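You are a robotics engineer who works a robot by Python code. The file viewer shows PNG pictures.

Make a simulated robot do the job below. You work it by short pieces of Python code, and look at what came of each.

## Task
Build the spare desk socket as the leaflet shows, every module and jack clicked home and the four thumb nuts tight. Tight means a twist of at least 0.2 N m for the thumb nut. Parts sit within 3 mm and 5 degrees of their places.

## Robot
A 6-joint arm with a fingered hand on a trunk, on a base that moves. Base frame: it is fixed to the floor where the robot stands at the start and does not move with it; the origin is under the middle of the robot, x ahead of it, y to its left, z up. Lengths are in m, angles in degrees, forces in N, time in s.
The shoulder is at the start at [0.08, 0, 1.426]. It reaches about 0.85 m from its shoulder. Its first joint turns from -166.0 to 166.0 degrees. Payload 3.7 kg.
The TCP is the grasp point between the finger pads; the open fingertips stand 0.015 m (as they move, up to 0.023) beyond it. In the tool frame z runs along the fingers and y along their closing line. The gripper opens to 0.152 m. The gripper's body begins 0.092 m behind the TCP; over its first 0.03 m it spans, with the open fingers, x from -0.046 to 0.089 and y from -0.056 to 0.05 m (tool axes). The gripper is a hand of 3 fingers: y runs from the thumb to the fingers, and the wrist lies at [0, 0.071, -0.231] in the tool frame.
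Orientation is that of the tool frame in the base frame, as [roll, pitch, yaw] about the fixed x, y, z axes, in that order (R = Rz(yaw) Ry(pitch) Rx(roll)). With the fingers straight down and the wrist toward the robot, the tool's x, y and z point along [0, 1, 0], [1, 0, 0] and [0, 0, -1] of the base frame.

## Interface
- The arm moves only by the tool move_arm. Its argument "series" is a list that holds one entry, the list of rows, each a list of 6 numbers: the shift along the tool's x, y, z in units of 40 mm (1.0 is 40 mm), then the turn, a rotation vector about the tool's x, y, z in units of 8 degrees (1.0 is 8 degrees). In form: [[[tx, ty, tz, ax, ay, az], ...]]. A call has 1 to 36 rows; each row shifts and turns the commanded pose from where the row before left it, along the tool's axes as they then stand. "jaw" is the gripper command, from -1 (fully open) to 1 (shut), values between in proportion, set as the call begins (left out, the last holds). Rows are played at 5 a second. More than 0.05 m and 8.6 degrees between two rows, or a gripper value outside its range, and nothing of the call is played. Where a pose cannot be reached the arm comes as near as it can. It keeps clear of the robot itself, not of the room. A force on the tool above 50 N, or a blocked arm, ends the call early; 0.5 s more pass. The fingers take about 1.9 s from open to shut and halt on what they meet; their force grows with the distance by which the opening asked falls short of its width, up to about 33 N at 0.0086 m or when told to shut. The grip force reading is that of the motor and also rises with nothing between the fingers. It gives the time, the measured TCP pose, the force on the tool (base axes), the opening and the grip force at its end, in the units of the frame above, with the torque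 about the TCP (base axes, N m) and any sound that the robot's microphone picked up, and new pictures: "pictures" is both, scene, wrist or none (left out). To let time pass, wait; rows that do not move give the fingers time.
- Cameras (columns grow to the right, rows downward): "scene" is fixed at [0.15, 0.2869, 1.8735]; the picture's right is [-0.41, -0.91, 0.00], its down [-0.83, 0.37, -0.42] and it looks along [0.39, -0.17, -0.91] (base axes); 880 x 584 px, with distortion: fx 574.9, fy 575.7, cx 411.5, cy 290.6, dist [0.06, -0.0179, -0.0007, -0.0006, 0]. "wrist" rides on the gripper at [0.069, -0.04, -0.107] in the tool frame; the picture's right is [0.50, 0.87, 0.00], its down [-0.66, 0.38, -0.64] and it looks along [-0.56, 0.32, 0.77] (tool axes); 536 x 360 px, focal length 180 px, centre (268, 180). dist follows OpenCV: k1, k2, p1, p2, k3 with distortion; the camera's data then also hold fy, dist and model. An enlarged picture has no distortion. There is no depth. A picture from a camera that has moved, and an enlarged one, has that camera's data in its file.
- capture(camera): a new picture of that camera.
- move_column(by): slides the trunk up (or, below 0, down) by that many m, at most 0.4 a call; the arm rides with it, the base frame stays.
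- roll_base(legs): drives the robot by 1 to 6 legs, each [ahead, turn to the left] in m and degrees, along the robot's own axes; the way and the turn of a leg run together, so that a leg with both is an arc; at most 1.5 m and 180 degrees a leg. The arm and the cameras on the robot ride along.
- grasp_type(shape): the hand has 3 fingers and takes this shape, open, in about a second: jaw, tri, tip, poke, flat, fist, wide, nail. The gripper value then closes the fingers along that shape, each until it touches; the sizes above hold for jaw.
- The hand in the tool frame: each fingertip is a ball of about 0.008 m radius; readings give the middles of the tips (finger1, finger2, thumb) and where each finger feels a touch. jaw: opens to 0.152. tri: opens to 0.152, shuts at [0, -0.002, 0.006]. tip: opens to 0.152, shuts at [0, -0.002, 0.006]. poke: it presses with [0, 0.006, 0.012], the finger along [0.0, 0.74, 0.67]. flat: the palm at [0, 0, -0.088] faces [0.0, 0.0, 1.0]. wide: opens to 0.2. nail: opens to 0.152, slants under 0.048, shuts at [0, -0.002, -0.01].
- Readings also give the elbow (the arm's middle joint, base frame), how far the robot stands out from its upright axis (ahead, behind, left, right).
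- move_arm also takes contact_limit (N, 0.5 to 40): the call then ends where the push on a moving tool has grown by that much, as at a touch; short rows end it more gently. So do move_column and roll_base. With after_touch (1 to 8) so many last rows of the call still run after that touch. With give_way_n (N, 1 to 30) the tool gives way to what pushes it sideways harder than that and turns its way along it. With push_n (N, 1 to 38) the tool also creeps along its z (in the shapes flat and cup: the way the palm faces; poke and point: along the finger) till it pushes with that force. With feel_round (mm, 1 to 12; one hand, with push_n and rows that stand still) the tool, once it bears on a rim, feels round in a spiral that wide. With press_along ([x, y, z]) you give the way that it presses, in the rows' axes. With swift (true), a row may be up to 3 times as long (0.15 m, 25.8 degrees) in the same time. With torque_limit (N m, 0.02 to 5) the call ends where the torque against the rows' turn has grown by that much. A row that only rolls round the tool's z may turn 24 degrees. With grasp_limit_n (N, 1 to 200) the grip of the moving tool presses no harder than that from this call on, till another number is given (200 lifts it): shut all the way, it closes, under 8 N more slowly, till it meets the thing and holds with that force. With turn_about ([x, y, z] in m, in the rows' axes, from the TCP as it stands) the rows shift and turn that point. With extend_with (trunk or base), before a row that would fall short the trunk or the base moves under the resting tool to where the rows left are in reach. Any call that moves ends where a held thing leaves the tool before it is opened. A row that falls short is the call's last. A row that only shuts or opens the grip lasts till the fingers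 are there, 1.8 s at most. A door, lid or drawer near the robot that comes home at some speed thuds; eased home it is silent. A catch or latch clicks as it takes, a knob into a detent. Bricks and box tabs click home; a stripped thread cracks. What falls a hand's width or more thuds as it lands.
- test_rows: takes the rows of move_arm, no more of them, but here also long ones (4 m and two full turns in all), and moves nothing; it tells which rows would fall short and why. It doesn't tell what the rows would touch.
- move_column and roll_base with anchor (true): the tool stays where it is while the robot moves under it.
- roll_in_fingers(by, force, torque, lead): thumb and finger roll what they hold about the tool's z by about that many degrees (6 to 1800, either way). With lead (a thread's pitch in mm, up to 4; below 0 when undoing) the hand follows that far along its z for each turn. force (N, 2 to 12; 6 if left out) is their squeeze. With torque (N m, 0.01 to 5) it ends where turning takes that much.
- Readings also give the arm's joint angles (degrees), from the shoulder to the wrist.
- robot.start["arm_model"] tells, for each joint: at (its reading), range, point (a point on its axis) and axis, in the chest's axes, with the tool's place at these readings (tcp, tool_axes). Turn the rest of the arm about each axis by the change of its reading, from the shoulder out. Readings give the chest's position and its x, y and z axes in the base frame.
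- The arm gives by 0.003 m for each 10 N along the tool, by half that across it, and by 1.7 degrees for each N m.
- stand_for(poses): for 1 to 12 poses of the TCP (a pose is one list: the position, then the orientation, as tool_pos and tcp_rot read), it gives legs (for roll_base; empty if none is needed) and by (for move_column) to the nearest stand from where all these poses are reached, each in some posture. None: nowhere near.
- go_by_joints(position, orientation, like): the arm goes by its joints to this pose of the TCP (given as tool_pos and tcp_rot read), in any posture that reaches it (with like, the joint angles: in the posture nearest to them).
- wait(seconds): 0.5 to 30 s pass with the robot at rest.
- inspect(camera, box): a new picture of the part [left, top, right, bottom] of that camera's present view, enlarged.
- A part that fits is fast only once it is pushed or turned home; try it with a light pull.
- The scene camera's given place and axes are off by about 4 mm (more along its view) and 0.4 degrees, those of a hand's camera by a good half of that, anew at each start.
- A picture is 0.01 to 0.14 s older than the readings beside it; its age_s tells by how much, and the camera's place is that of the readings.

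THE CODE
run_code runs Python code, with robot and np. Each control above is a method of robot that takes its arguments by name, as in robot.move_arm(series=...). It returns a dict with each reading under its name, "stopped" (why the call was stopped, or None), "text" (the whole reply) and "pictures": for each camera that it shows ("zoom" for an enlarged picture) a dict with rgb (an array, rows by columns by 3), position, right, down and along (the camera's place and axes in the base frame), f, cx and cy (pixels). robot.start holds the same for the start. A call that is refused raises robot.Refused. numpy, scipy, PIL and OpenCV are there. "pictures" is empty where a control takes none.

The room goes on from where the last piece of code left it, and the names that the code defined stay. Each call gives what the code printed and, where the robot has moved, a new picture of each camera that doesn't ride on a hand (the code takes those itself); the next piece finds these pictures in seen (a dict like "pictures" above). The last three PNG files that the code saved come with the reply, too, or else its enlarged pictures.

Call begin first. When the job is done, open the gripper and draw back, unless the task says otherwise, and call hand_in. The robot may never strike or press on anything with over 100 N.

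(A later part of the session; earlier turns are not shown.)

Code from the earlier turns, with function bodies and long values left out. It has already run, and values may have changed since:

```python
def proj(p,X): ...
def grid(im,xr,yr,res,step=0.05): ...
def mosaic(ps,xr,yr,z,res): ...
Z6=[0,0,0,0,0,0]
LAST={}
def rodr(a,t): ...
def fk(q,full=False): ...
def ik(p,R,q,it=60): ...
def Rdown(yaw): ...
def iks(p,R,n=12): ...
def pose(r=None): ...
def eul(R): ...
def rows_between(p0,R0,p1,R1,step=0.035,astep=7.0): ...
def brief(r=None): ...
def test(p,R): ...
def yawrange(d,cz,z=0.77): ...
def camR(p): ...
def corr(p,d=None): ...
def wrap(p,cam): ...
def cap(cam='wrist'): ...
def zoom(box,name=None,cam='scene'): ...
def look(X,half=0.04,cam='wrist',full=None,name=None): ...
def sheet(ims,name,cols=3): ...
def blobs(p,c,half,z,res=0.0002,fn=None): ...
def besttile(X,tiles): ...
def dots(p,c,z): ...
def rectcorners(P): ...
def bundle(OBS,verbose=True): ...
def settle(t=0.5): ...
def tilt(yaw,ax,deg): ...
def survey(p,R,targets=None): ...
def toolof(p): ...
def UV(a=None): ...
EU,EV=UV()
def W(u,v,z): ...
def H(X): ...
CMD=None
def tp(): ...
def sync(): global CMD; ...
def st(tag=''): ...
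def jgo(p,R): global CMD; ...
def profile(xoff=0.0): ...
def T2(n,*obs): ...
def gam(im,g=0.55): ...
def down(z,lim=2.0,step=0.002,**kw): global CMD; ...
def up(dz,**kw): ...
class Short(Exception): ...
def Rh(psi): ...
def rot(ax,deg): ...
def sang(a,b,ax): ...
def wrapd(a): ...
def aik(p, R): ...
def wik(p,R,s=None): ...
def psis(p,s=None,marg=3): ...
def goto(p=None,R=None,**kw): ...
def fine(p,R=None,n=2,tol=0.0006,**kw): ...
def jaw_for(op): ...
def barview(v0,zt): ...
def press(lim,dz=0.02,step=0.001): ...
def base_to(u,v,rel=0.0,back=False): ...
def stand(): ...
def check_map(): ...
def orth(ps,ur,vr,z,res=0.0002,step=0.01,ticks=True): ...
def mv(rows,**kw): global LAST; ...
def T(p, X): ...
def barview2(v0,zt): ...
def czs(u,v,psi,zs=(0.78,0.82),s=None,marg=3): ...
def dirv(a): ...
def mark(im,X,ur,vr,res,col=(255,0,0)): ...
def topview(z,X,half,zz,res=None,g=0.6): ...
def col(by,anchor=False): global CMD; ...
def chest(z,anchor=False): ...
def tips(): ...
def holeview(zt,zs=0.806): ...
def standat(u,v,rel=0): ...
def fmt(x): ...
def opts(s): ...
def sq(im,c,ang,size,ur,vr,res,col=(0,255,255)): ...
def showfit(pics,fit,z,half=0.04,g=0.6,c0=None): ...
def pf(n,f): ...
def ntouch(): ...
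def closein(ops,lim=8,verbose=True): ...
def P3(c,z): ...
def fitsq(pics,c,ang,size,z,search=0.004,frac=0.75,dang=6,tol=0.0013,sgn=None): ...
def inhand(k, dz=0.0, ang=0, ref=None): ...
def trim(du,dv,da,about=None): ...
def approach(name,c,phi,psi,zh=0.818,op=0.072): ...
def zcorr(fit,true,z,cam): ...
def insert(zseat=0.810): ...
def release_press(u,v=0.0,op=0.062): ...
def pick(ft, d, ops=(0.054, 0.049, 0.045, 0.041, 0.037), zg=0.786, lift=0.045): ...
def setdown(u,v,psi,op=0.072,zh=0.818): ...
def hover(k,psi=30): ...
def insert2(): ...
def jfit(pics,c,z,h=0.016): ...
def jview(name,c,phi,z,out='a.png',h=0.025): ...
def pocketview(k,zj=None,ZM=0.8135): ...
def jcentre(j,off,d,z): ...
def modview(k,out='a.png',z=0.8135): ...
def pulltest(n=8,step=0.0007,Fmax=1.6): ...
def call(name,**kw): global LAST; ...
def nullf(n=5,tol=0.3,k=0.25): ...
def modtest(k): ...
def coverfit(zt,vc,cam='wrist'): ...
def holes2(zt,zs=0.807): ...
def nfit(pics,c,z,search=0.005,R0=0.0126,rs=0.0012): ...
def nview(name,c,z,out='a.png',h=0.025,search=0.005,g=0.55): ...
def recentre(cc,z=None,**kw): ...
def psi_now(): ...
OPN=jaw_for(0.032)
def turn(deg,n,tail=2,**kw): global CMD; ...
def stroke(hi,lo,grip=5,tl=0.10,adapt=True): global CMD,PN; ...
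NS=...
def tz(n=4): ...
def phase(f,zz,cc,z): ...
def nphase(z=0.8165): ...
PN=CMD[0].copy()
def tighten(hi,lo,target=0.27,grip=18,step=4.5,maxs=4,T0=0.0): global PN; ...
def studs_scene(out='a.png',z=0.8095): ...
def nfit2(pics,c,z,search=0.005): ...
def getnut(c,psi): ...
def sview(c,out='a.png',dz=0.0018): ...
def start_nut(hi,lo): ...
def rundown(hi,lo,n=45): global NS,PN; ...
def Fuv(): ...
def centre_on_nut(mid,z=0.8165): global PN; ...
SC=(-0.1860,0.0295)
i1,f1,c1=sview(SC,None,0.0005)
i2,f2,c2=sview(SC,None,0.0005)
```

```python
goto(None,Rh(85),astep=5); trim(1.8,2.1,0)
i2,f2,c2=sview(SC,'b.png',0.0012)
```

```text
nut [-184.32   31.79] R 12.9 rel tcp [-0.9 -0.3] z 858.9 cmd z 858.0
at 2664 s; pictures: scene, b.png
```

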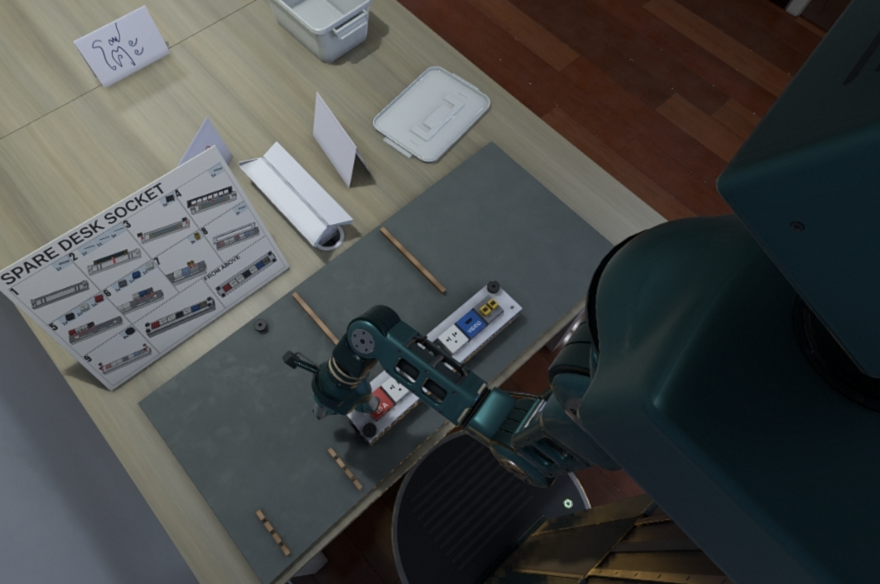

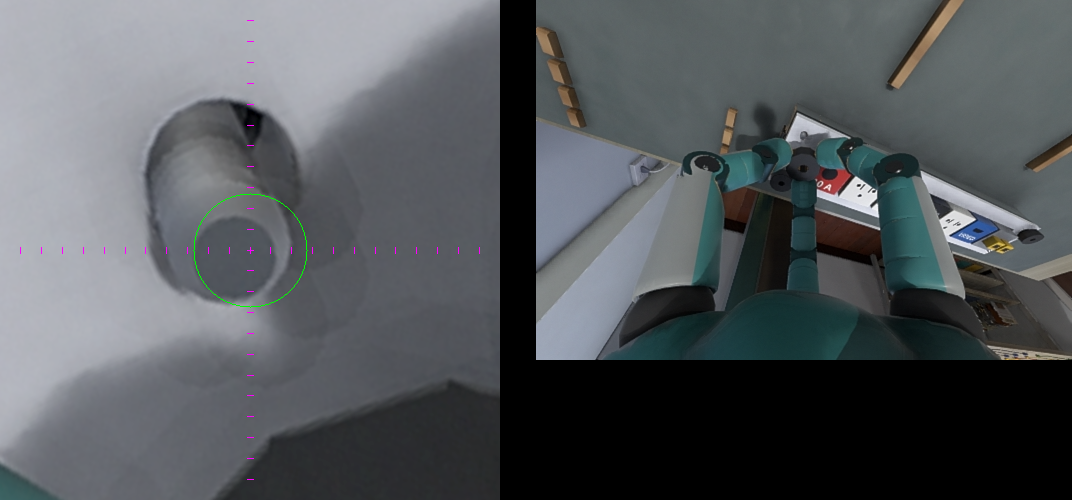

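```python
trim(-0.5,-0.2,0)
ok=start_nut(85,45); print(ok)
```

```text
stop: stopped in row 19: the force on the tool changed by as much as was asked; the commanded pose now lies on the row's line, as far along as the tool got
 H [-183.8   31.2  820.7] cmd-meas [-0.  -0.  -0.1] rot [-179.86    0.03   12.22] F [-0.78, -0.89, 0.36] open 0.0233 grip 6.3 q [-12.4, -2.8, 0.0, 87.3, 39.7, -75.1, 99.3]
[ 0.62 -1.01  0.36]
[-183.7   31.1  820.2] [ 1.11 -1.26  2.11]
[-184.    31.2  820.2] [ 1.25 -0.79  2.5 ]
64.9 [-184.8   30.   820.2] [ 1.95 -1.45  2.5 ] [-0.01, 0.01, 0.0]
45.0 [-185.5   30.3  819.4] [ 1.5  -1.53  2.31] [-0.02, 0.0, 0.03]
force uv [ 1.99 -1.39] 0.25
force uv [ 0.96 -0.47] -0.1
force uv [-0.98 -0.36] 0.48
force uv [-0.81 -0.25] 0.11
[(np.float64(0.6), -1.87)]
  r [19.3 18.1 18.8] z [5.2 4.9 5.3] touch [1, 1, 1] open 0.0235 grip 6.5
N [-185.06   32.77] R 12.2 tcp [-185.2   30.1  819.9] cam [-163.9  106.4  926.3]
True
at 2690 s; pictures: scene, a.png
```

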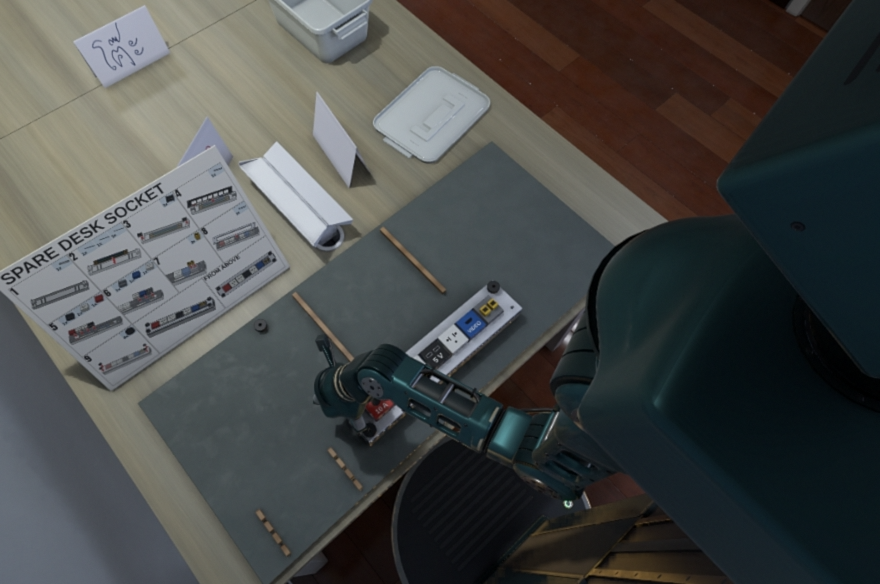

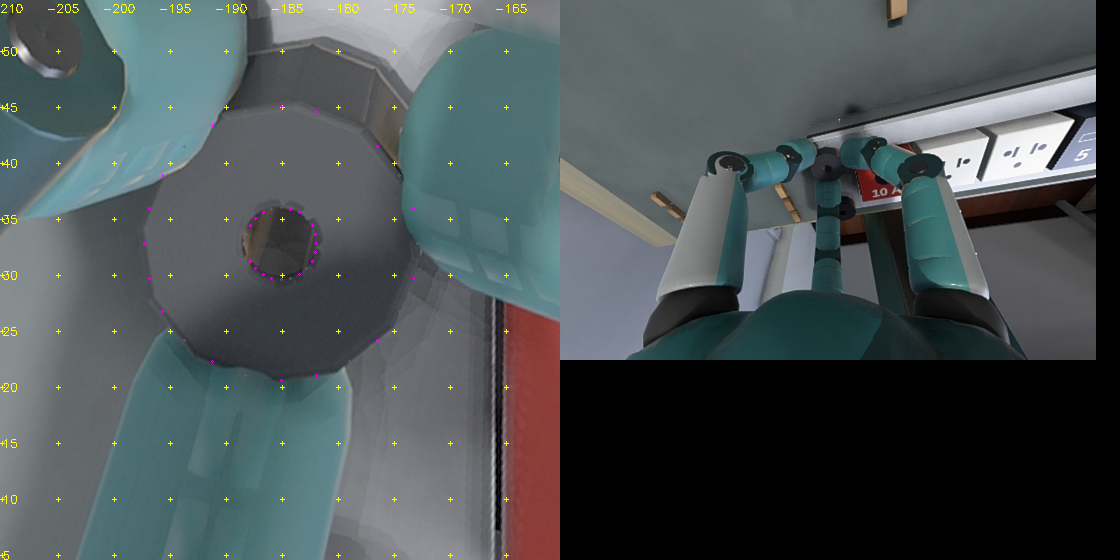

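```python
rundown(84,44,48)
assert 33<NS<48
centre_on_nut(64)
print(tighten(83,45,target=0.275,maxs=6))
nview('N',H(tp()[0])[:2],0.8165);
```

```text
r [24.8 24.  24.5] z [6.1 5.9 6.1] touch [0, 0, 0] open 0.0317 grip 0.1
stop: stopped in row 11: the force on the tool changed by as much as was asked; the commanded pose now lies on the row's line, as far along as the tool got
 H [-183.9   30.6  816.7] cmd-meas [ 0.   0.1 -0. ] rot [-179.92   -0.43   -8.7 ] F [0.33, -0.19, 1.9] open 0.0314 grip 0.1 q [-15.3, -6.7, 0.0, 90.5, 34.2, -59.8, 119.2]
0 3 0 0.0109 [-3.19  1.5   1.24] 0.0 | 0 3 0 0.0149 [-1.31  2.23 -0.37] 0.02 | 0 3 0 0.0163 [-3.2  -0.01 -0.12] 0.01 | 0 3 0 0.0146 [-2.86  0.49  0.31] 0.06 | 0 3 0 0.0202 [-1.95  1.39  0.05] 0.06 | 0 3 0 0.0104 [-2.77  1.23  0.01] -0.01 | 0 3 0 0.0159 [-1.47  2.14 -0.1 ] 0.01 | 0 3 0 0.0198 [-0.59  1.26  0.24] -0.03 | 0 3 0 0.0171 [-2.75  0.73  0.12] 0.05 | 0 3 0 0.0157 [-2.72  0.84  0.62] 0.04 | 0 3 0 0.0127 [-1.15 -0.48  0.07] 0.0 | 0 3 0 0.018 [-1.71  1.93 -0.06] 0.0 | 0 3 0 0.0166 [-3.04  0.84  0.21] 0.03 | 0 3 0 0.0167 [-1.88  1.62  0.2 ] 0.08 | 0 3 0 0.0205 [-2.76  1.14  0.17] 0.03 | 0 3 0 0.0191 [-0.18  1.88 -0.23] 0.05 | 0 3 0 0.0202 [ 0.84  0.18 -0.19] 0.01 | 0 3 0 0.0148 [ 1.77 -2.11  0.56] 0.0 | 0 3 0 0.022 [-1.99  1.31 -0.27] 0.04 | 0 3 0 0.0219 [-0.73 -0.53  0.17] 0.04 | 1 3 0 0.0218 [ 0.72 -2.25  0.64] 0.0 | 1 3 0 0.0206 [ 0.69 -0.26  0.09] 0.06 | 1 3 0 0.0198 [ 0.09 -0.19 -0.09] 0.03 | 1 3 0 0.0219 [-0.29 -0.58 -0.25] 0.0 | 1 3 0 0.0223 [-1.33 -1.06  0.13] 0.01 | 0 3 0 0.0213 [-0.61 -0.1   0.21] 0.05 | 0 3 0 0.0208 [-1.8   1.08  0.29] 0.05 | 1 3 0 0.0177 [ 3.64 -1.9   2.17] 0.02 | 1 3 0 0.02 [ 0.73 -1.56  0.26] 0.02 | 1 3 0 0.0203 [-1.11 -1.19  1.06] 0.02 | 1 3 0 0.0223 [ 0.03 -0.13  0.13] 0.03 | 1 3 0 0.0204 [-2.88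  0.03 -0.05] 0.05 | 1 3 0 0.0201 [-0.95  1.5   0.16] 0.0 | 1 3 0 0.0172 [ 0.31 -0.51 -0.47] -0.04 | 1 3 0 0.0205 [ 1.96 -2.17 -0.06] 0.03 | 0 3 0 0.0245 [-1.18  0.24  0.06] 0.03 | 1 3 0 0.0221 [-1.65  0.65  0.18] 0.08 | touch 1 3 op 0.0212 F [-1.01  0.14  0.15] [-1.23  0.1   0.13] tz 0.02 0.09 psi 44.4 stopped in row 7: the torque grew by the amount asked; the commanded pose is now the measured one

38 [-0.18358983  0.03453968  0.81771282]
[0.08 0.04 0.06] [-0.01, 0.03, 0.14]
  r [17.8 17.6 20.1] z [5.8 6.5 5.9] touch [1, 1, 1] open 0.0212 grip 5.0
N [-182.89   35.84] R 12.6 tcp [-182.2   33.6  816.9] cam [-160.1  111.   922.4]
offset [-1.15  2.45] R 12.7 z 816.6 zero -0.01 psi 47.3 phase -6.9 -5.4 [0.047, 0.107, 0.13, 0.107, 0.16, 0.16, 0.167, 0.157] [ 0.76 -0.43 -0.11] 0.0153
zero 0.007 psi 47.7 phase -4.5 0.8 [0.13, 0.2, 0.21, 0.21, 0.227, 0.24, 0.25, 0.267, ('chk', 0.269)] [ 1.02 -0.35  0.19] 0.0162
True
N [-183.73   35.49] R 12.7 tcp [-183.5   36.7  817.4] cam [-165.6  115.7  922.6]
at 3027 s; pictures: scene, a.png
```

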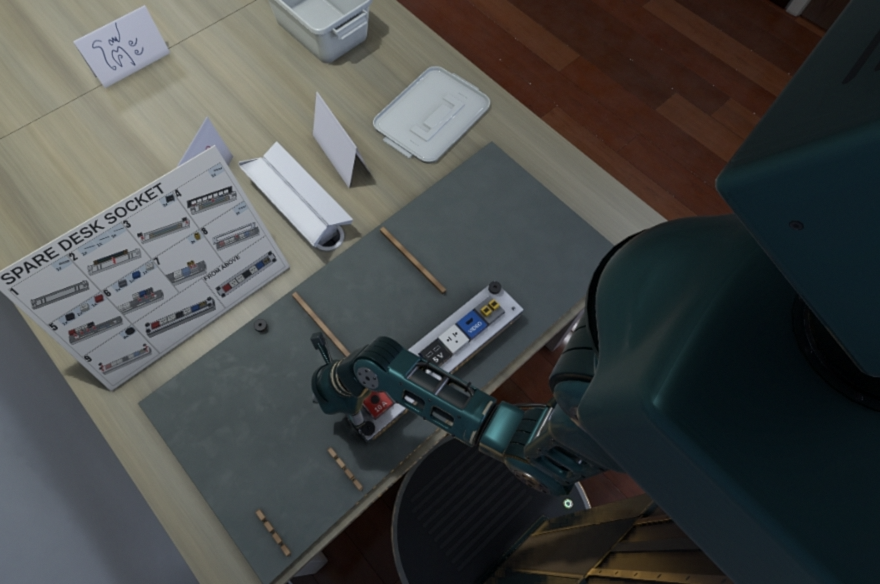

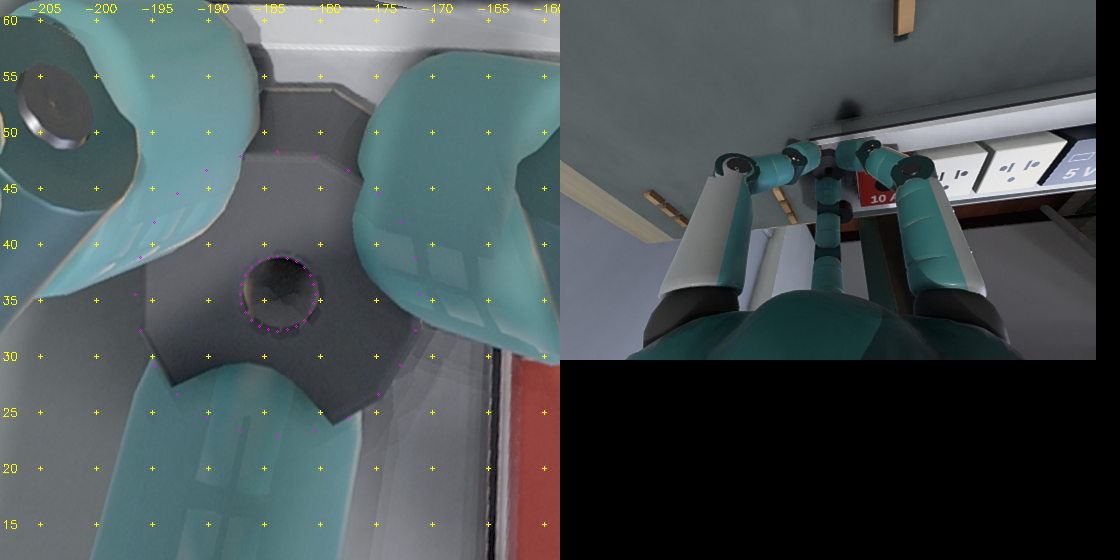

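```python
mv([Z6]*2,jaw=1,grasp_limit_n=4); mv([Z6]*3,jaw=OPN); sync(); up(0.04,step=0.006)
goto(W(-0.17,0.17,0.88),Rh(60),step=0.02)
chest(1.29,True); settle(); sync()
goto(W(-0.2143,0.2935,0.87),Rh(60),step=0.02); settle()
studs_scene('a.png',0.8165)
```

```text
chest [0.1192, 0.05, 1.2909]
at 3041 s; pictures: scene, a.png
```

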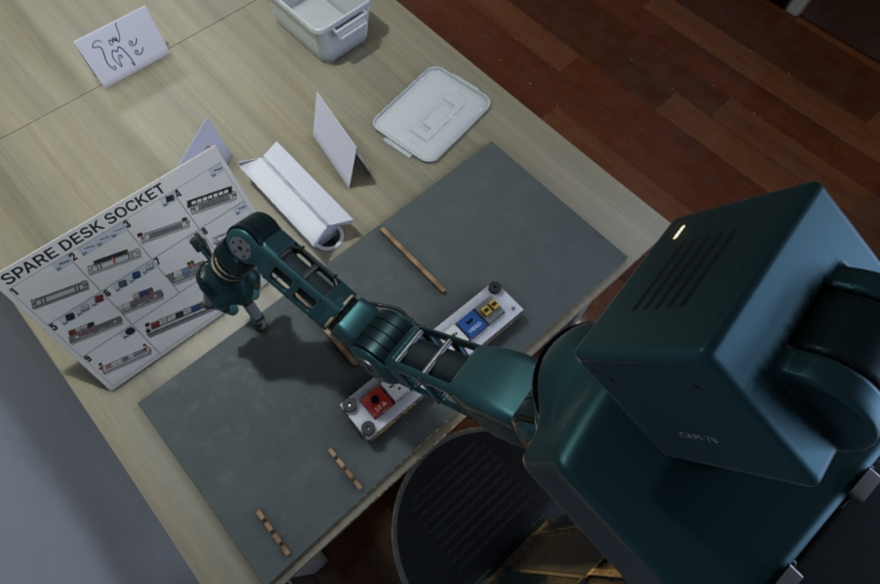

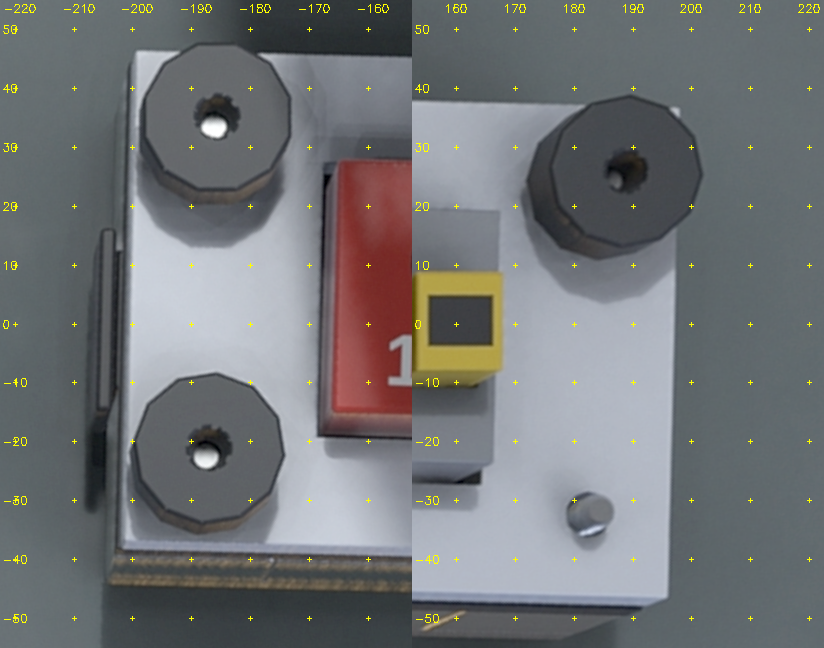

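```python
getnut((-0.2135,0.2925),60)
goto(np.r_[CMD[0][:2],0.86],step=0.01)
goto(W(-0.03,0.13,0.865),Rh(45),step=0.015,astep=4); tips()
chest(1.42,True); settle(); sync()
SC=(0.1866,-0.0308)
goto(P3(SC,0.865),Rh(45),step=0.015,astep=4); goto(P3(SC,0.858),Rh(50)); tips()
i1,f1,c1=sview(SC,None,0.0012)
goto(None,Rh(-28),astep=5)
i2,f2,c2=sview(SC,None,0.0012); sheet([i1,i2,f2['rgb']],'a.png',3)
```

```text
N [-212.8  292.6] R 12.9 tcp [-213.5  293.5  797.8] cam [-213.2  372.8  904.2]
stop: stopped in row 13: the force on the tool changed by as much as was asked; the commanded pose now lies on the row's line, as far along as the tool got
 H [-212.   290.9  775.9] cmd-meas [-0.  -0.1  0. ] rot [179.91  -0.05 -12.38] F [0.22, 0.37, -0.1] open 0.0346 grip 0.0 q [-11.3, 41.2, 0.0, 45.5, 33.4, -62.7, 120.9]
  r [25.6 25.3 25.7] z [5.2 6.  5.9] touch [0, 0, 0] open 0.0346 grip 0.0
  r [18.2 17.9 19.1] z [4.4 4.8 4.6] touch [1, 1, 1] open 0.0265 grip 6.4
 H [-213.   292.1  785.5] cmd-meas [ 1.  -1.3  0.8] rot [179.83  -0.09 -12.38] F [-0.31, 0.32, -0.28] open 0.0265 grip 6.2 q [-11.4, 40.7, 0.0, 48.8, 32.6, -65.0, 122.7]
  r [18.2 17.9 19.1] z [4.4 4.8 4.6] touch [1, 1, 1] open 0.0265 grip 6.2
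N [-214.29  291.43] R 12.9 tcp [-213.   292.1  785.5] cam [-213.   371.5  891.8]
  r [18.2 17.9 19.1] z [4.4 4.8 4.6] touch [1, 1, 1] open 0.0254 grip 6.0
chest [0.118, 0.0519, 1.4184]
  r [17.7 17.9 19.1] z [4.8 4.8 4.6] touch [1, 1, 1] open 0.0253 grip 6.4
nut [185.19 -33.34] R 12.7 rel tcp [-1.05  0.15] z 860.0 cmd z 858.0
nut [187.4  -30.03] R 12.8 rel tcp [0.3  1.05] z 859.8 cmd z 858.0
at 3079 s; pictures: scene, b.png, a.png
```

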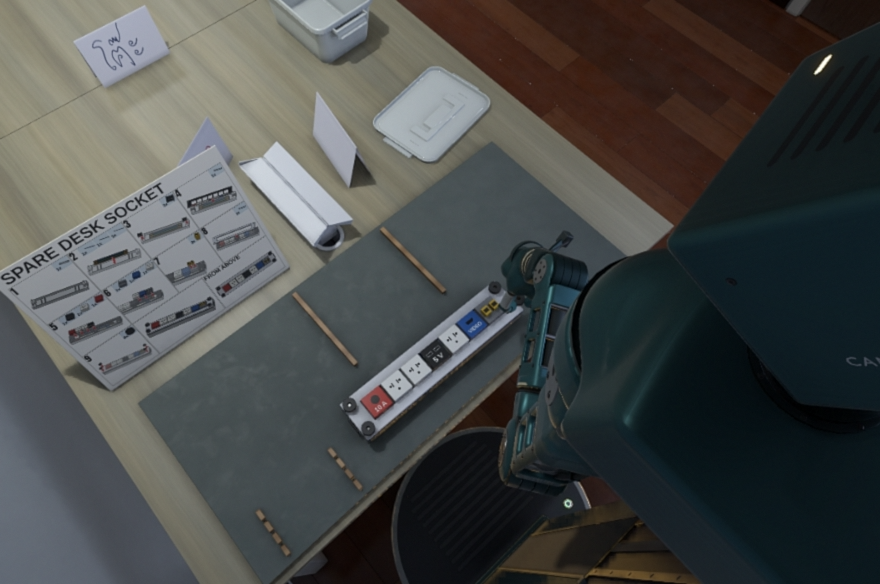

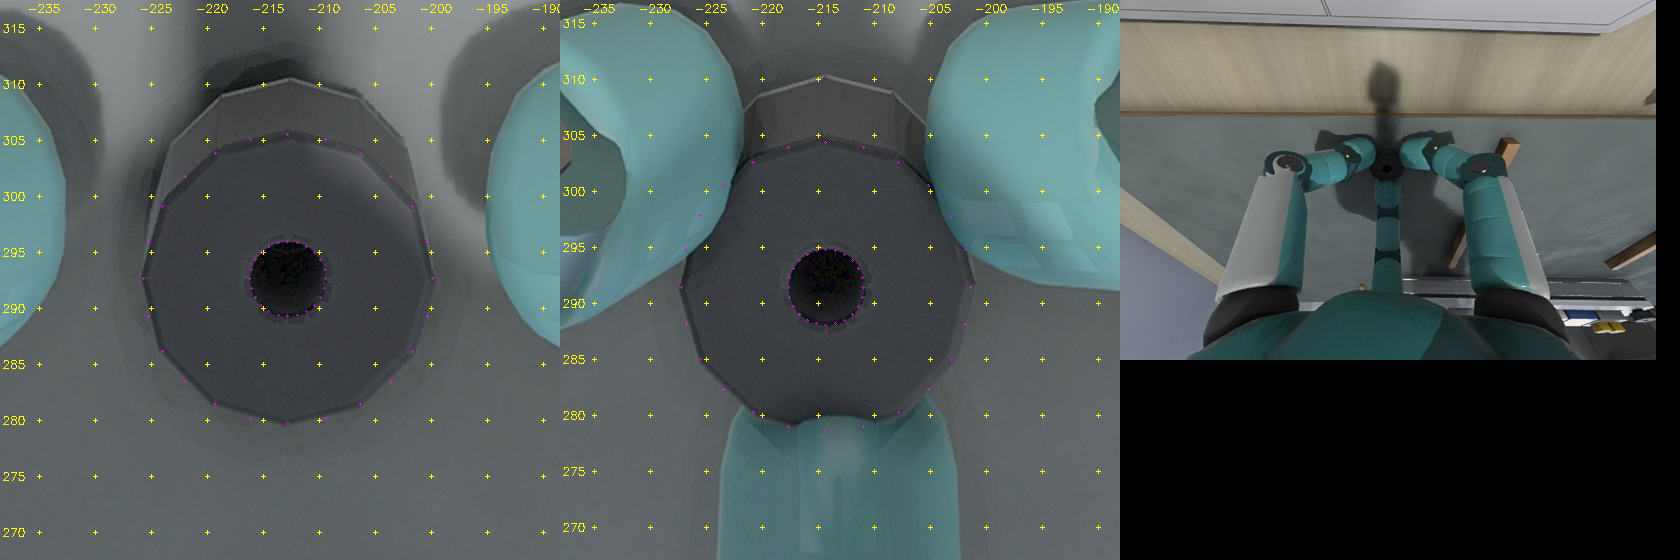

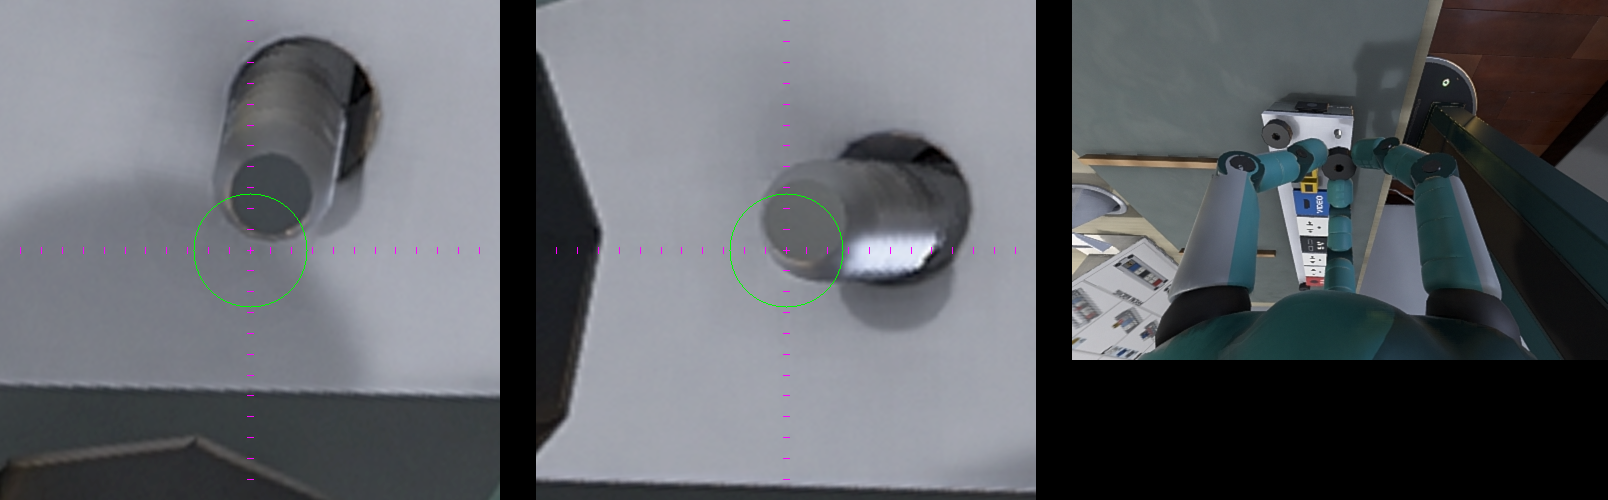

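```python
goto(None,Rh(17),astep=5); trim(0.7,1.8,0)
i2,f2,c2=sview(SC,'b.png',0.0012)
```

```text
nut [186.4  -29.44] R 12.8 rel tcp [-0.45  0.9 ] z 859.3 cmd z 858.0
at 3083 s; pictures: scene, b.png
```

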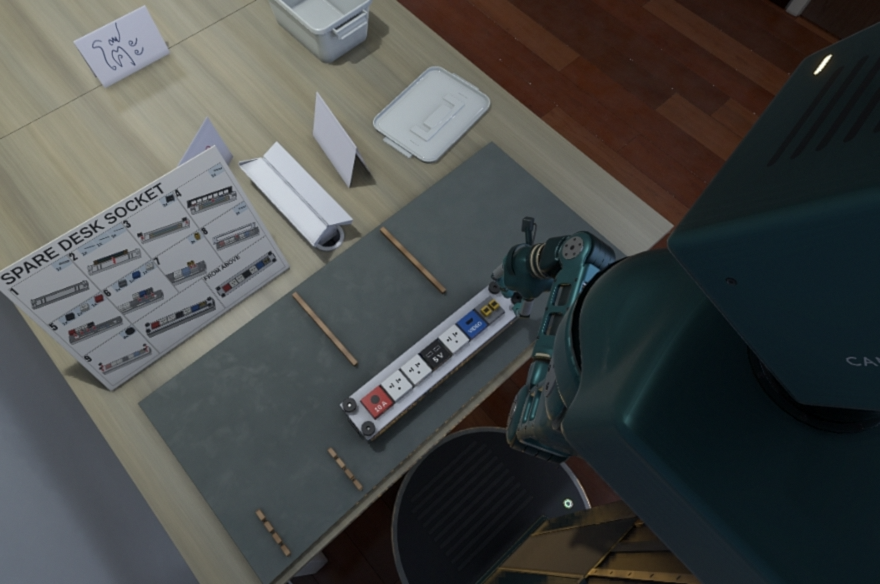

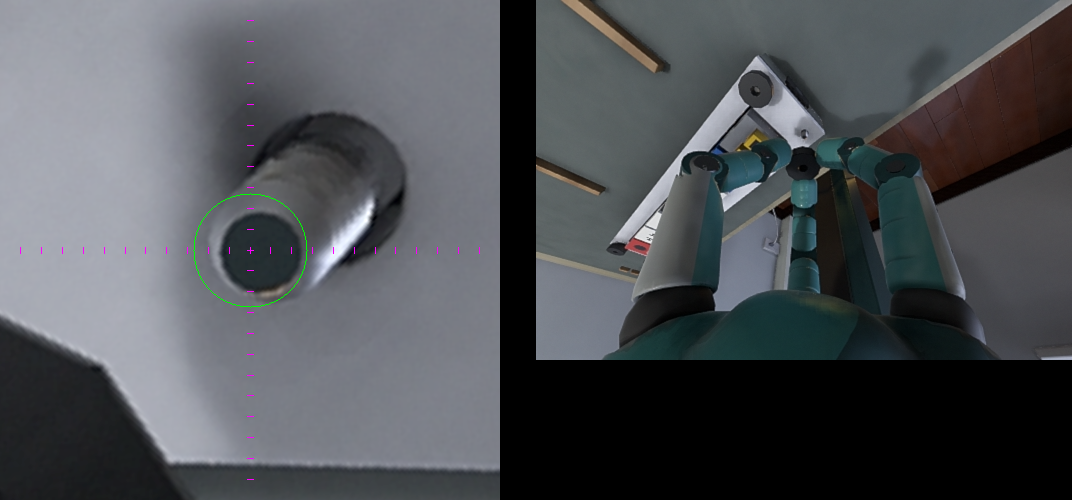

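```python
trim(0.2,-0.2,0)
ok=start_nut(16,-19); print(ok)
```

```text
stop: stopped in row 18: the force on the tool changed by as much as was asked; the commanded pose now lies on the row's line, as far along as the tool got
 H [187.6 -30.8 821.2] cmd-meas [ 0. -0.  0.] rot [-179.86    0.01  -56.84] F [0.1, -0.84, -1.59] open 0.0249 grip 5.3 q [60.1, 0.7, 0.0, 91.7, 39.1, -83.3, 101.7]
[ 0.83 -0.16 -1.59]
[187.3 -30.6 821.1] [-0.72 -0.93  2.18]
[187.4 -30.5 821.1] [-0.58 -0.61  2.98]
-1.8 [187.4 -32.  820.5] [-0.47 -0.56  2.18] [-0.02, -0.03, 0.04]
-19.3 [187.5 -30.9 821.2] [-0.79 -1.21  2.38] [0.01, -0.03, 0.03]
force uv [-0.58 -0.67] 1.18
force uv [-0.42 -0.07] 0.87
[(np.float64(0.6), 1.09), (np.float64(1.2), 0.53), (np.float64(1.8), -1.77)]
  r [17.7 18.1 19.1] z [4.8 4.9 4.6] touch [1, 1, 1] open 0.0251 grip 6.2
N [188.76 -29.63] R 12.6 tcp [187.5 -30.8 821.6] cam [265.5 -16.7 928. ]
True
at 3107 s; pictures: scene, a.png
```

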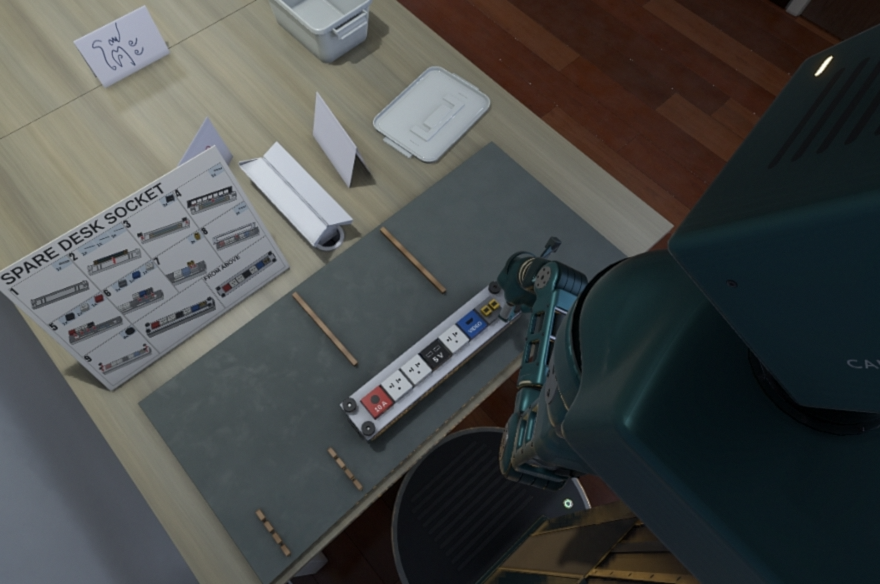

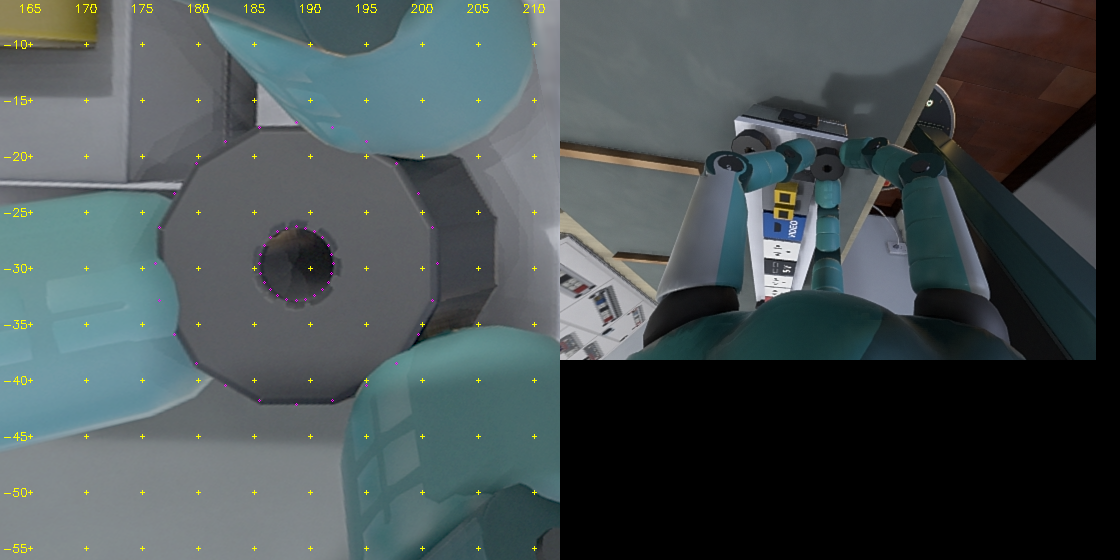

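```python
def nutoff(z):
    p,R=tp(); f=cap(); zz=look(P3(H(p)[:2],z),0.024,full=f); cc,r=nfit([zz,f],H(p)[:2],z,0.003,0.0126,0.0004)
    return (cc-H(p)[:2])*1e3
def rundown2(hi,lo,n=52):
    global PN,NS
    mv([Z6]*2,jaw=1,grasp_limit_n=2); mv([Z6]*3,jaw=OPN); tips()
    goto(None,Rh((hi+lo)/2),astep=5)
    r=down(0.813,1.0,0.0005); settle(); st(); up(0.0012); PN=CMD[0].copy(); NS=0
    for i in range(n):
        NS+=1
        if i%2==0:
            zt=max(0.8165,0.8208-i*(hi-lo)/360*0.001); d=nutoff(zt); print('c',d.round(1),end=' ')
            d=np.clip(d*0.5,-0.6,0.6); PN=PN+(EU*d[0]+EV*d[1])*1e-3
        if stroke(hi,lo,grip=4,adapt=False): break
    print(); print(NS,H(PN)); settle(); print(Fuv(),LAST['ft_torque']); tips()
    nview('N',H(CMD[0])[:2],0.8165)
rundown2(16,-19)
```

```text
r [24.7 25.1 24.5] z [6.3 7.2 5.9] touch [0, 0, 0] open 0.0328 grip 0.0
stop: stopped in row 13: the force on the tool changed by as much as was asked; the commanded pose now lies on the row's line, as far along as the tool got
 H [186.5 -30.3 817.9] cmd-meas [ 0.1  0.1 -0. ] rot [179.7   -0.04 -73.99] F [-0.75, 0.15, 2.67] open 0.0334 grip 0.1 q [58.3, -2.2, 0.0, 94.1, 34.8, -71.6, 117.0]
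c [-0.8  1. ] 0 3 0 0.02 [ 0.3  -0.36  0.11] 0.02 | 0 3 0 0.02 [0.36 0.9  0.36] 0.04 | c [0.9 0. ] 0 3 0 0.0204 [-0.67 -0.4   0.47] 0.01 | 0 3 0 0.0202 [-0.37 -0.88  0.31] 0.02 | c [0.  0.3] 0 3 0 0.0164 [-0.51  0.19 -0.3 ] 0.05 | 0 3 0 0.0207 [0.81 0.04 0.06] 0.0 | c [-0.2 -0.3] 0 3 0 0.0201 [ 0.6  -1.04 -0.14] 0.0 | 0 3 0 0.0198 [-1.79 -1.22  0.11] 0.01 | c [ 0.6 -0.3] 0 3 0 0.0188 [ 0.    0.27 -0.03] -0.01 | 0 3 0 0.0186 [ 1.6  -0.27  0.4 ] 0.02 | c [ 0.3 -0.3] 0 3 0 0.0223 [ 1.33 -1.67  0.25] 0.06 | 0 3 0 0.0215 [-1.25 -0.58 -0.08] 0.01 | c [0.8 0.1] 0 3 0 0.0253 [ 0.78 -3.21  0.13] 0.03 | 0 3 0 0.0173 [ 0.14 -0.98 -0.22] 0.01 | c [-0.9  0.7] 0 3 0 0.022 [-0.55 -0.71  0.04] 0.01 | 0 3 0 0.0214 [ 0.01 -0.19  0.17] 0.01 | c [-0.5 -0.6] 0 3 0 0.013 [ 2.52  0.35 -0.02] 0.01 | 0 3 0 0.0212 [-0.28 -0.39 -0.21] 0.03 | c [-0.6  0.7] 0 3 0 0.0209 [-1.16  0.05  0.13] 0.03 | 0 3 0 0.018 [1.36 1.17 0.12] -0.02 | c [1.  0.6] 0 3 0 0.0199 [ 1.15 -2.31  0.3 ] 0.03 | 0 3 0 0.0211 [-0.06  0.03 -0.09] 0.03 | c [0.2 0.6] 0 3 0 0.0211 [-0.11  0.11 -0.09] -0.03 | 0 3 0 0.02 [ 0.71 -0.33  0.4 ] -0.01 | c [-1.2 -0.4] 0 3 0 0.0165 [ 2.42 -0.92 -0.02] 0.04 | 0 3 0 0.0197 [ 0.5  -2.65  0.09] 0.04 | c [ 0.3 -0.2] 0 3 0 0.0222 [-0.11 -0.15  0.19] 0.05 | 0 3 0 0.0203 [ 1.65 -1.65  0.01] 0.02 | c [ 0.6 -1. ] 0 3 0 0.0206 [ 0.51 -0.49 -0.27] 0.04 | 0 3 0 0.0163 [-1.29 -2.08  0.3 ] 0.0 | c [-1.3 -0.8] 0 3 0 0.0183 [-0.06  0.09 -0.01] 0.0 | 0 3 0 0.0198 [2.4  0.1  0.05] 0.0 | c [1.7 0.8] 0 3 0 0.0208 [-0.2  -0.48 -0.34] 0.05 | 0 3 0 0.0183 [ 0.49 -0.76  0.17] 0.02 | c [-0.3  0.2] 0 3 0 0.0171 [ 1.07 -0.7   0.04] -0.01 | 0 3 0 0.0204 [ 1.01 -0.88  0.27] -0.02 | c [-0.5 -0.2] 0 3 0 0.0195 [-0.09 -0.29  0.06] 0.03 | 0 3 0 0.0195 [ 0.69 -1.24 -0.21] 0.03 | c [-0.6  0. ] 0 3 0 0.0228 [-1.28 -2.    0.17]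 0.02 | 0 3 0 0.0202 [ 1.48 -1.35 -0.16] 0.06 | c [-0.5  0. ] 0 3 0 0.0195 [ 0.71  1.66 -0.4 ] 0.05 | 0 3 0 0.0188 [ 1.68 -0.41  0.22] 0.01 | c [ 0.  -0.3] 0 3 0 0.0195 [-1.68 -1.52  0.07] 0.01 | 0 3 0 0.0222 [-0.03  0.14  0.12] 0.04 | c [0.  0.4] 0 3 0 0.0208 [-0.25 -0.03 -0.03] 0.03 | 0 3 0 0.0198 [-2.29 -0.8   0.11] 0.04 | c [-0.9 -0.2] touch 0 3 op 0.019 F [-0.35  0.04  0.1 ] None tz 0.03 0.05 psi -12.4 stopped in row 5: the torque grew by the amount asked; the commanded pose is now the measured one

47 [ 0.18554187 -0.02972928  0.81905001]
[0.41 0.07 0.08] [0.01, 0.01, 0.06]
  r [17.8 17.9 16.5] z [6.2 6.3 6.1] touch [1, 1, 1] open 0.0187 grip 3.9
N [186.99 -29.63] R 12.8 tcp [187.7 -29.5 818.2] cam [264.2  -6.8 924.3]
at 3414 s; pictures: scene, a.png
```

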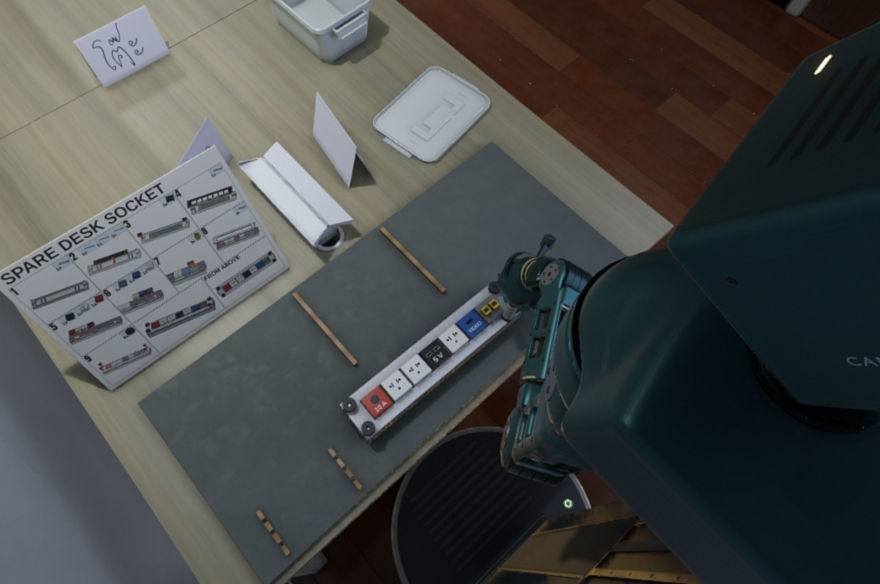

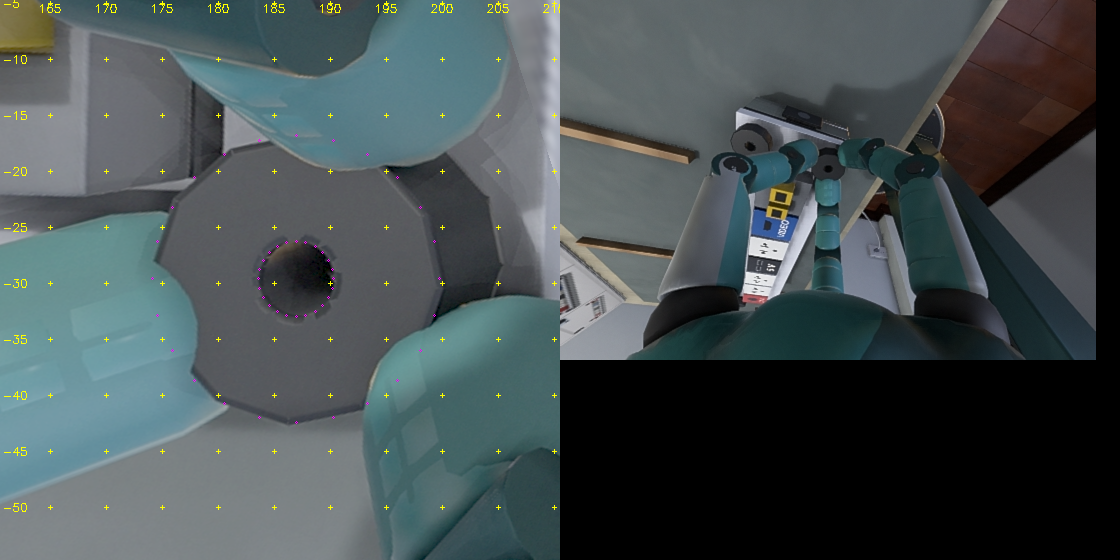

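```python
centre_on_nut(0)
print(tighten(15,-18,target=0.275,maxs=8,step=4.1))
nview('N',H(tp()[0])[:2],0.8165);
```

```text
offset [-1.   -0.25] R 12.7 z 818.3 zero 0.007 psi -17.3 phase 6.7 14.5 [0.077, 0.103, 0.153, 0.16, 0.133, 0.167, 0.157, 0.173] [-0.71 -0.3  -1.79] 0.0218
zero 0.01 psi -17.3 phase -14.5 -7.6 [0.063, 0.177, 0.19, 0.197, 0.207, 0.22, 0.237, 0.253] [-0.4  -1.04 -0.01] 0.0213
zero 0.003 psi -17.7 phase -6.1 13.3 [0.153, 0.23, 0.263, 0.243, 0.277, ('chk', 0.254), 0.3, ('chk', 0.25), 0.26, 0.12] [ 3.1   0.18 -1.  ] 0.0204
zero -0.018 psi 7.3 phase 14.2 12.3 [0.2, 0.31, ('chk', 0.282)] [-0.56 -1.7   0.31] 0.0209
True
N [187.03 -30.5 ] R 12.6 tcp [188.9 -29.7 817.7] cam [252.9  17.9 923.7]
at 3554 s; pictures: scene, a.png
```

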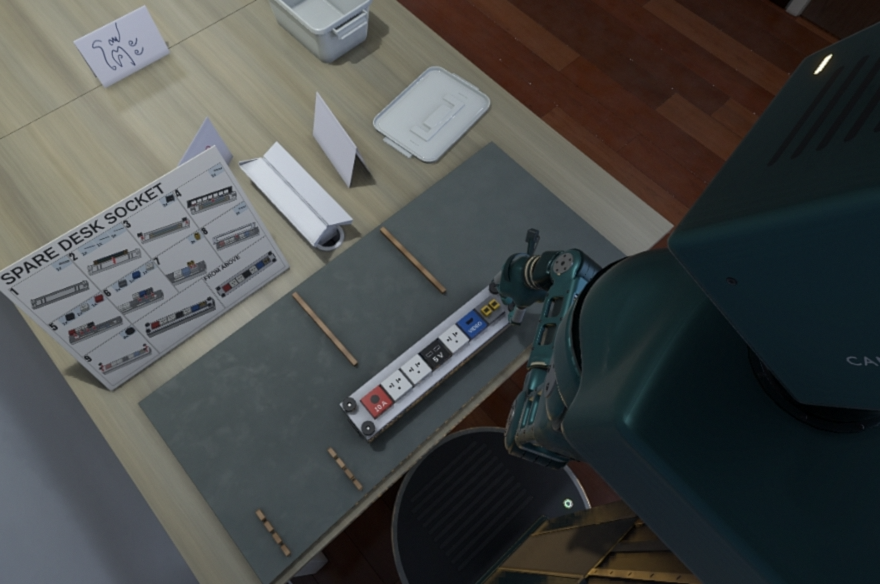

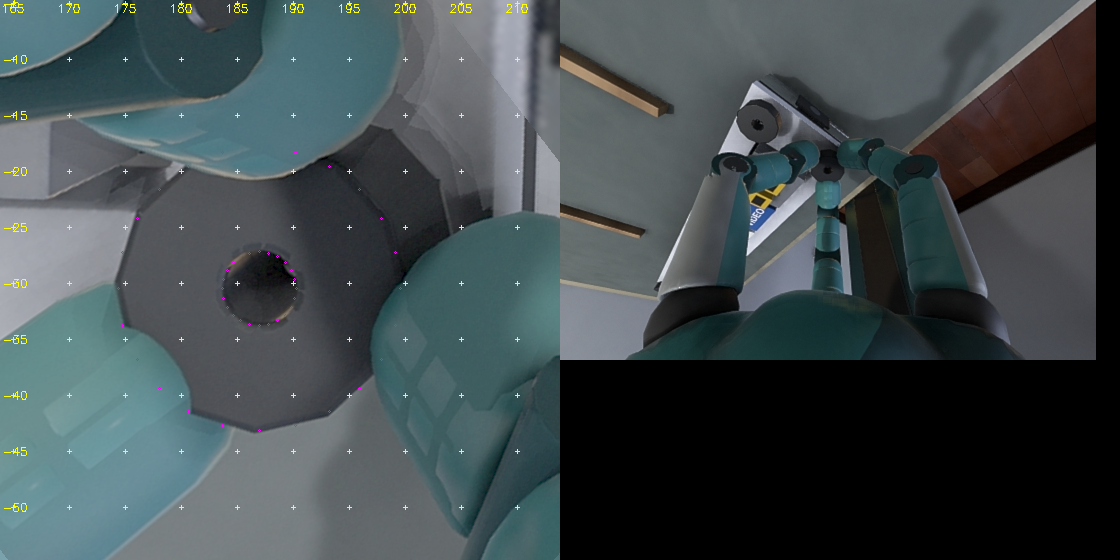

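```python
def leave():
    mv([Z6]*2,jaw=1,grasp_limit_n=4); mv([Z6]*3,jaw=OPN); sync(); up(0.035,step=0.006)
def recheck(c,hi,lo,target=0.275):
    global PN
    mid=(hi+lo)/2
    goto(P3(c,0.853),Rh(mid),step=0.015,astep=5,jaw=jaw_for(0.035))
    r=goto(P3(c,0.838),step=0.004,contact_limit=1.5); settle()
    d=nutoff(0.8165); trim(d[0],d[1],0); print('c',d.round(1))
    r=goto(np.r_[CMD[0][:2],0.823],step=0.002,contact_limit=1.2); assert not r['stopped']
    r=down(0.813,1.0,0.0005); settle(); st(); up(0.0012)
    centre_on_nut(mid)
    return tighten(hi,lo,target=target,maxs=3,step=2.5)
leave()
chest(1.46,True); settle(); sync()
print(recheck((0.189,0.026),68,42))
nview('N',H(tp()[0])[:2],0.8165);
```

```text
chest [0.1181, 0.0516, 1.4583]
c [-0.9 -1.2]
stop: stopped in row 16: the force on the tool changed by as much as was asked; the commanded pose now lies on the row's line, as far along as the tool got
 H [188.9  24.8 817. ] cmd-meas [ 0.  0. -0.] rot [-179.88   -0.05  -17.61] F [-0.08, -0.27, 1.61] open 0.0353 grip 0.1 q [52.2, 17.4, 0.0, 59.3, 37.9, -91.0, 67.6]
offset [-0.7   0.35] R 12.8 z 818.3 zero 0.007 psi 56.1 phase 12.6 6.8 [0.057, 0.157, 0.257, 0.277, ('chk', 0.258), 0.273, ('chk', 0.269)] [-0.01 -0.84 -1.71] 0.0199
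True
N [188.69  26.43] R 12.7 tcp [188.6  27.2 818.1] cam [194.6 106.6 924.3]
at 3611 s; pictures: scene, a.png
```

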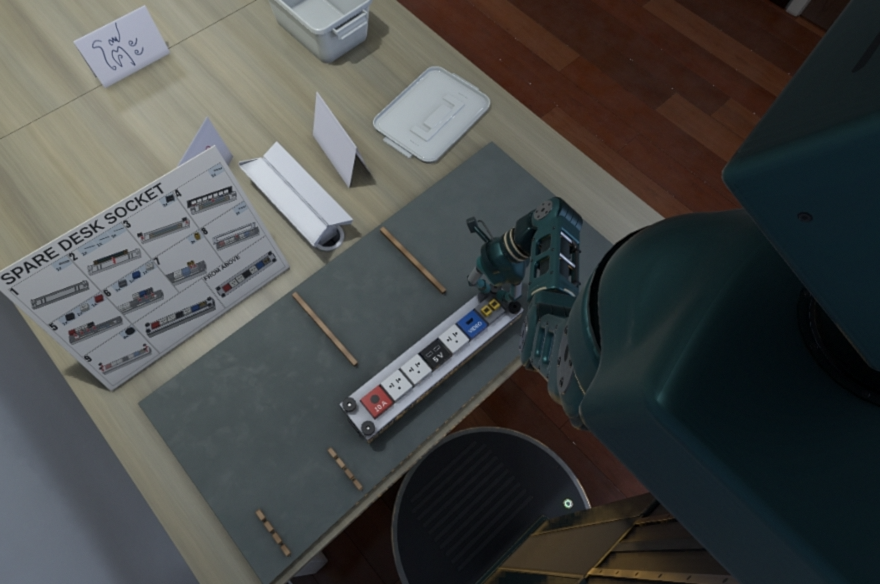

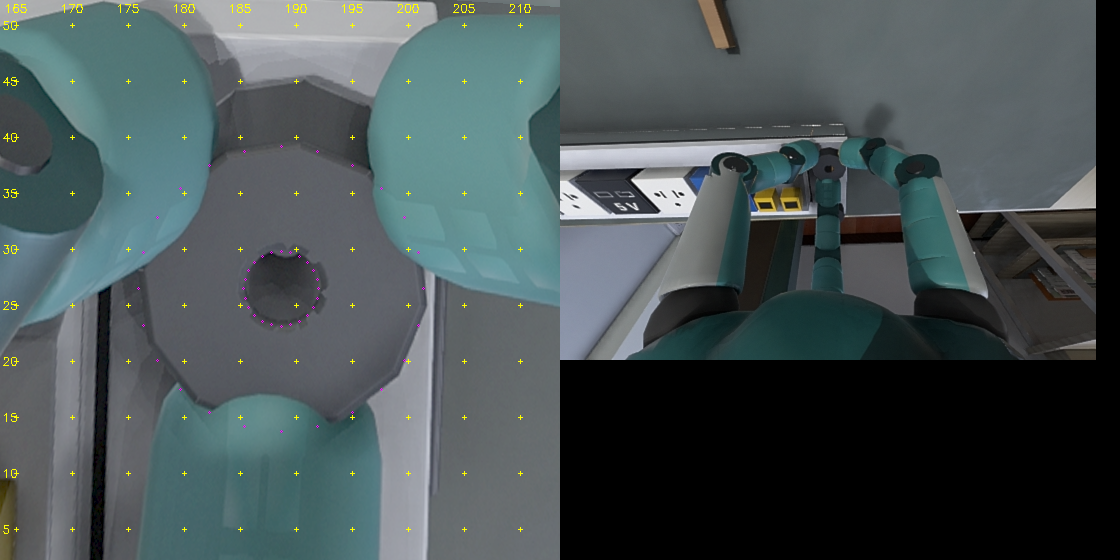

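```python
leave(); goto(np.r_[CMD[0][:2],0.865],step=0.008)
goto(W(0.0,0.03,0.865),Rh(65),step=0.02,astep=5)
goto(W(-0.186,-0.0205,0.865),Rh(110),step=0.02,astep=5)
print(recheck((-0.186,-0.0205),130,98))
leave()
print(recheck((-0.1845,0.0355),78,46))
nview('N',H(tp()[0])[:2],0.8165);
```

```text
c [-0.3  0.9]
stop: stopped in row 15: the force on the tool changed by as much as was asked; the commanded pose now lies on the row's line, as far along as the tool got
 H [-185.9  -20.1  817.1] cmd-meas [-0. -0. -0.] rot [179.79   0.04  41.33] F [0.96, -0.31, 1.49] open 0.036 grip 0.1 q [-14.8, -4.6, 0.0, 87.6, 39.1, -91.0, 77.9]
offset [ 0.2 -0.7] R 12.7 z 817.2 zero -0.013 psi 105.6 phase 10.0 -3.2 [0.08, 0.163, 0.197, 0.213, 0.257, 0.23, 0.24, 0.253, 0.277, ('chk', 0.254), 0.273, ('chk', 0.27)] [ 0.37  0.04 -0.21] 0.021
True
c [ 1.5 -0.3]
stop: stopped in row 16: the force on the tool changed by as much as was asked; the commanded pose now lies on the row's line, as far along as the tool got
 H [-183.4   35.5  816.8] cmd-meas [ 0. -0.  0.] rot [-179.91   -0.02  -10.62] F [-0.3, -0.52, 1.54] open 0.034 grip 0.0 q [-15.1, -5.8, 0.0, 88.8, 33.9, -58.4, 120.4]
offset [ 0.8 -0.4] R 12.8 z 818.7 zero -0.003 psi 58.6 phase -0.3 -3.1 [-0.013, 0.047, 0.13, 0.183, 0.263, 0.243, 0.267, ('chk', 0.244), 0.28, ('chk', 0.279)] [ 0.68  0.02 -1.21] 0.0194
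True
N [-182.91   37.12] R 12.6 tcp [-185.4   36.7  818. ] cam [-182.5  116.2  924.2]
at 3751 s; pictures: scene, a.png
```

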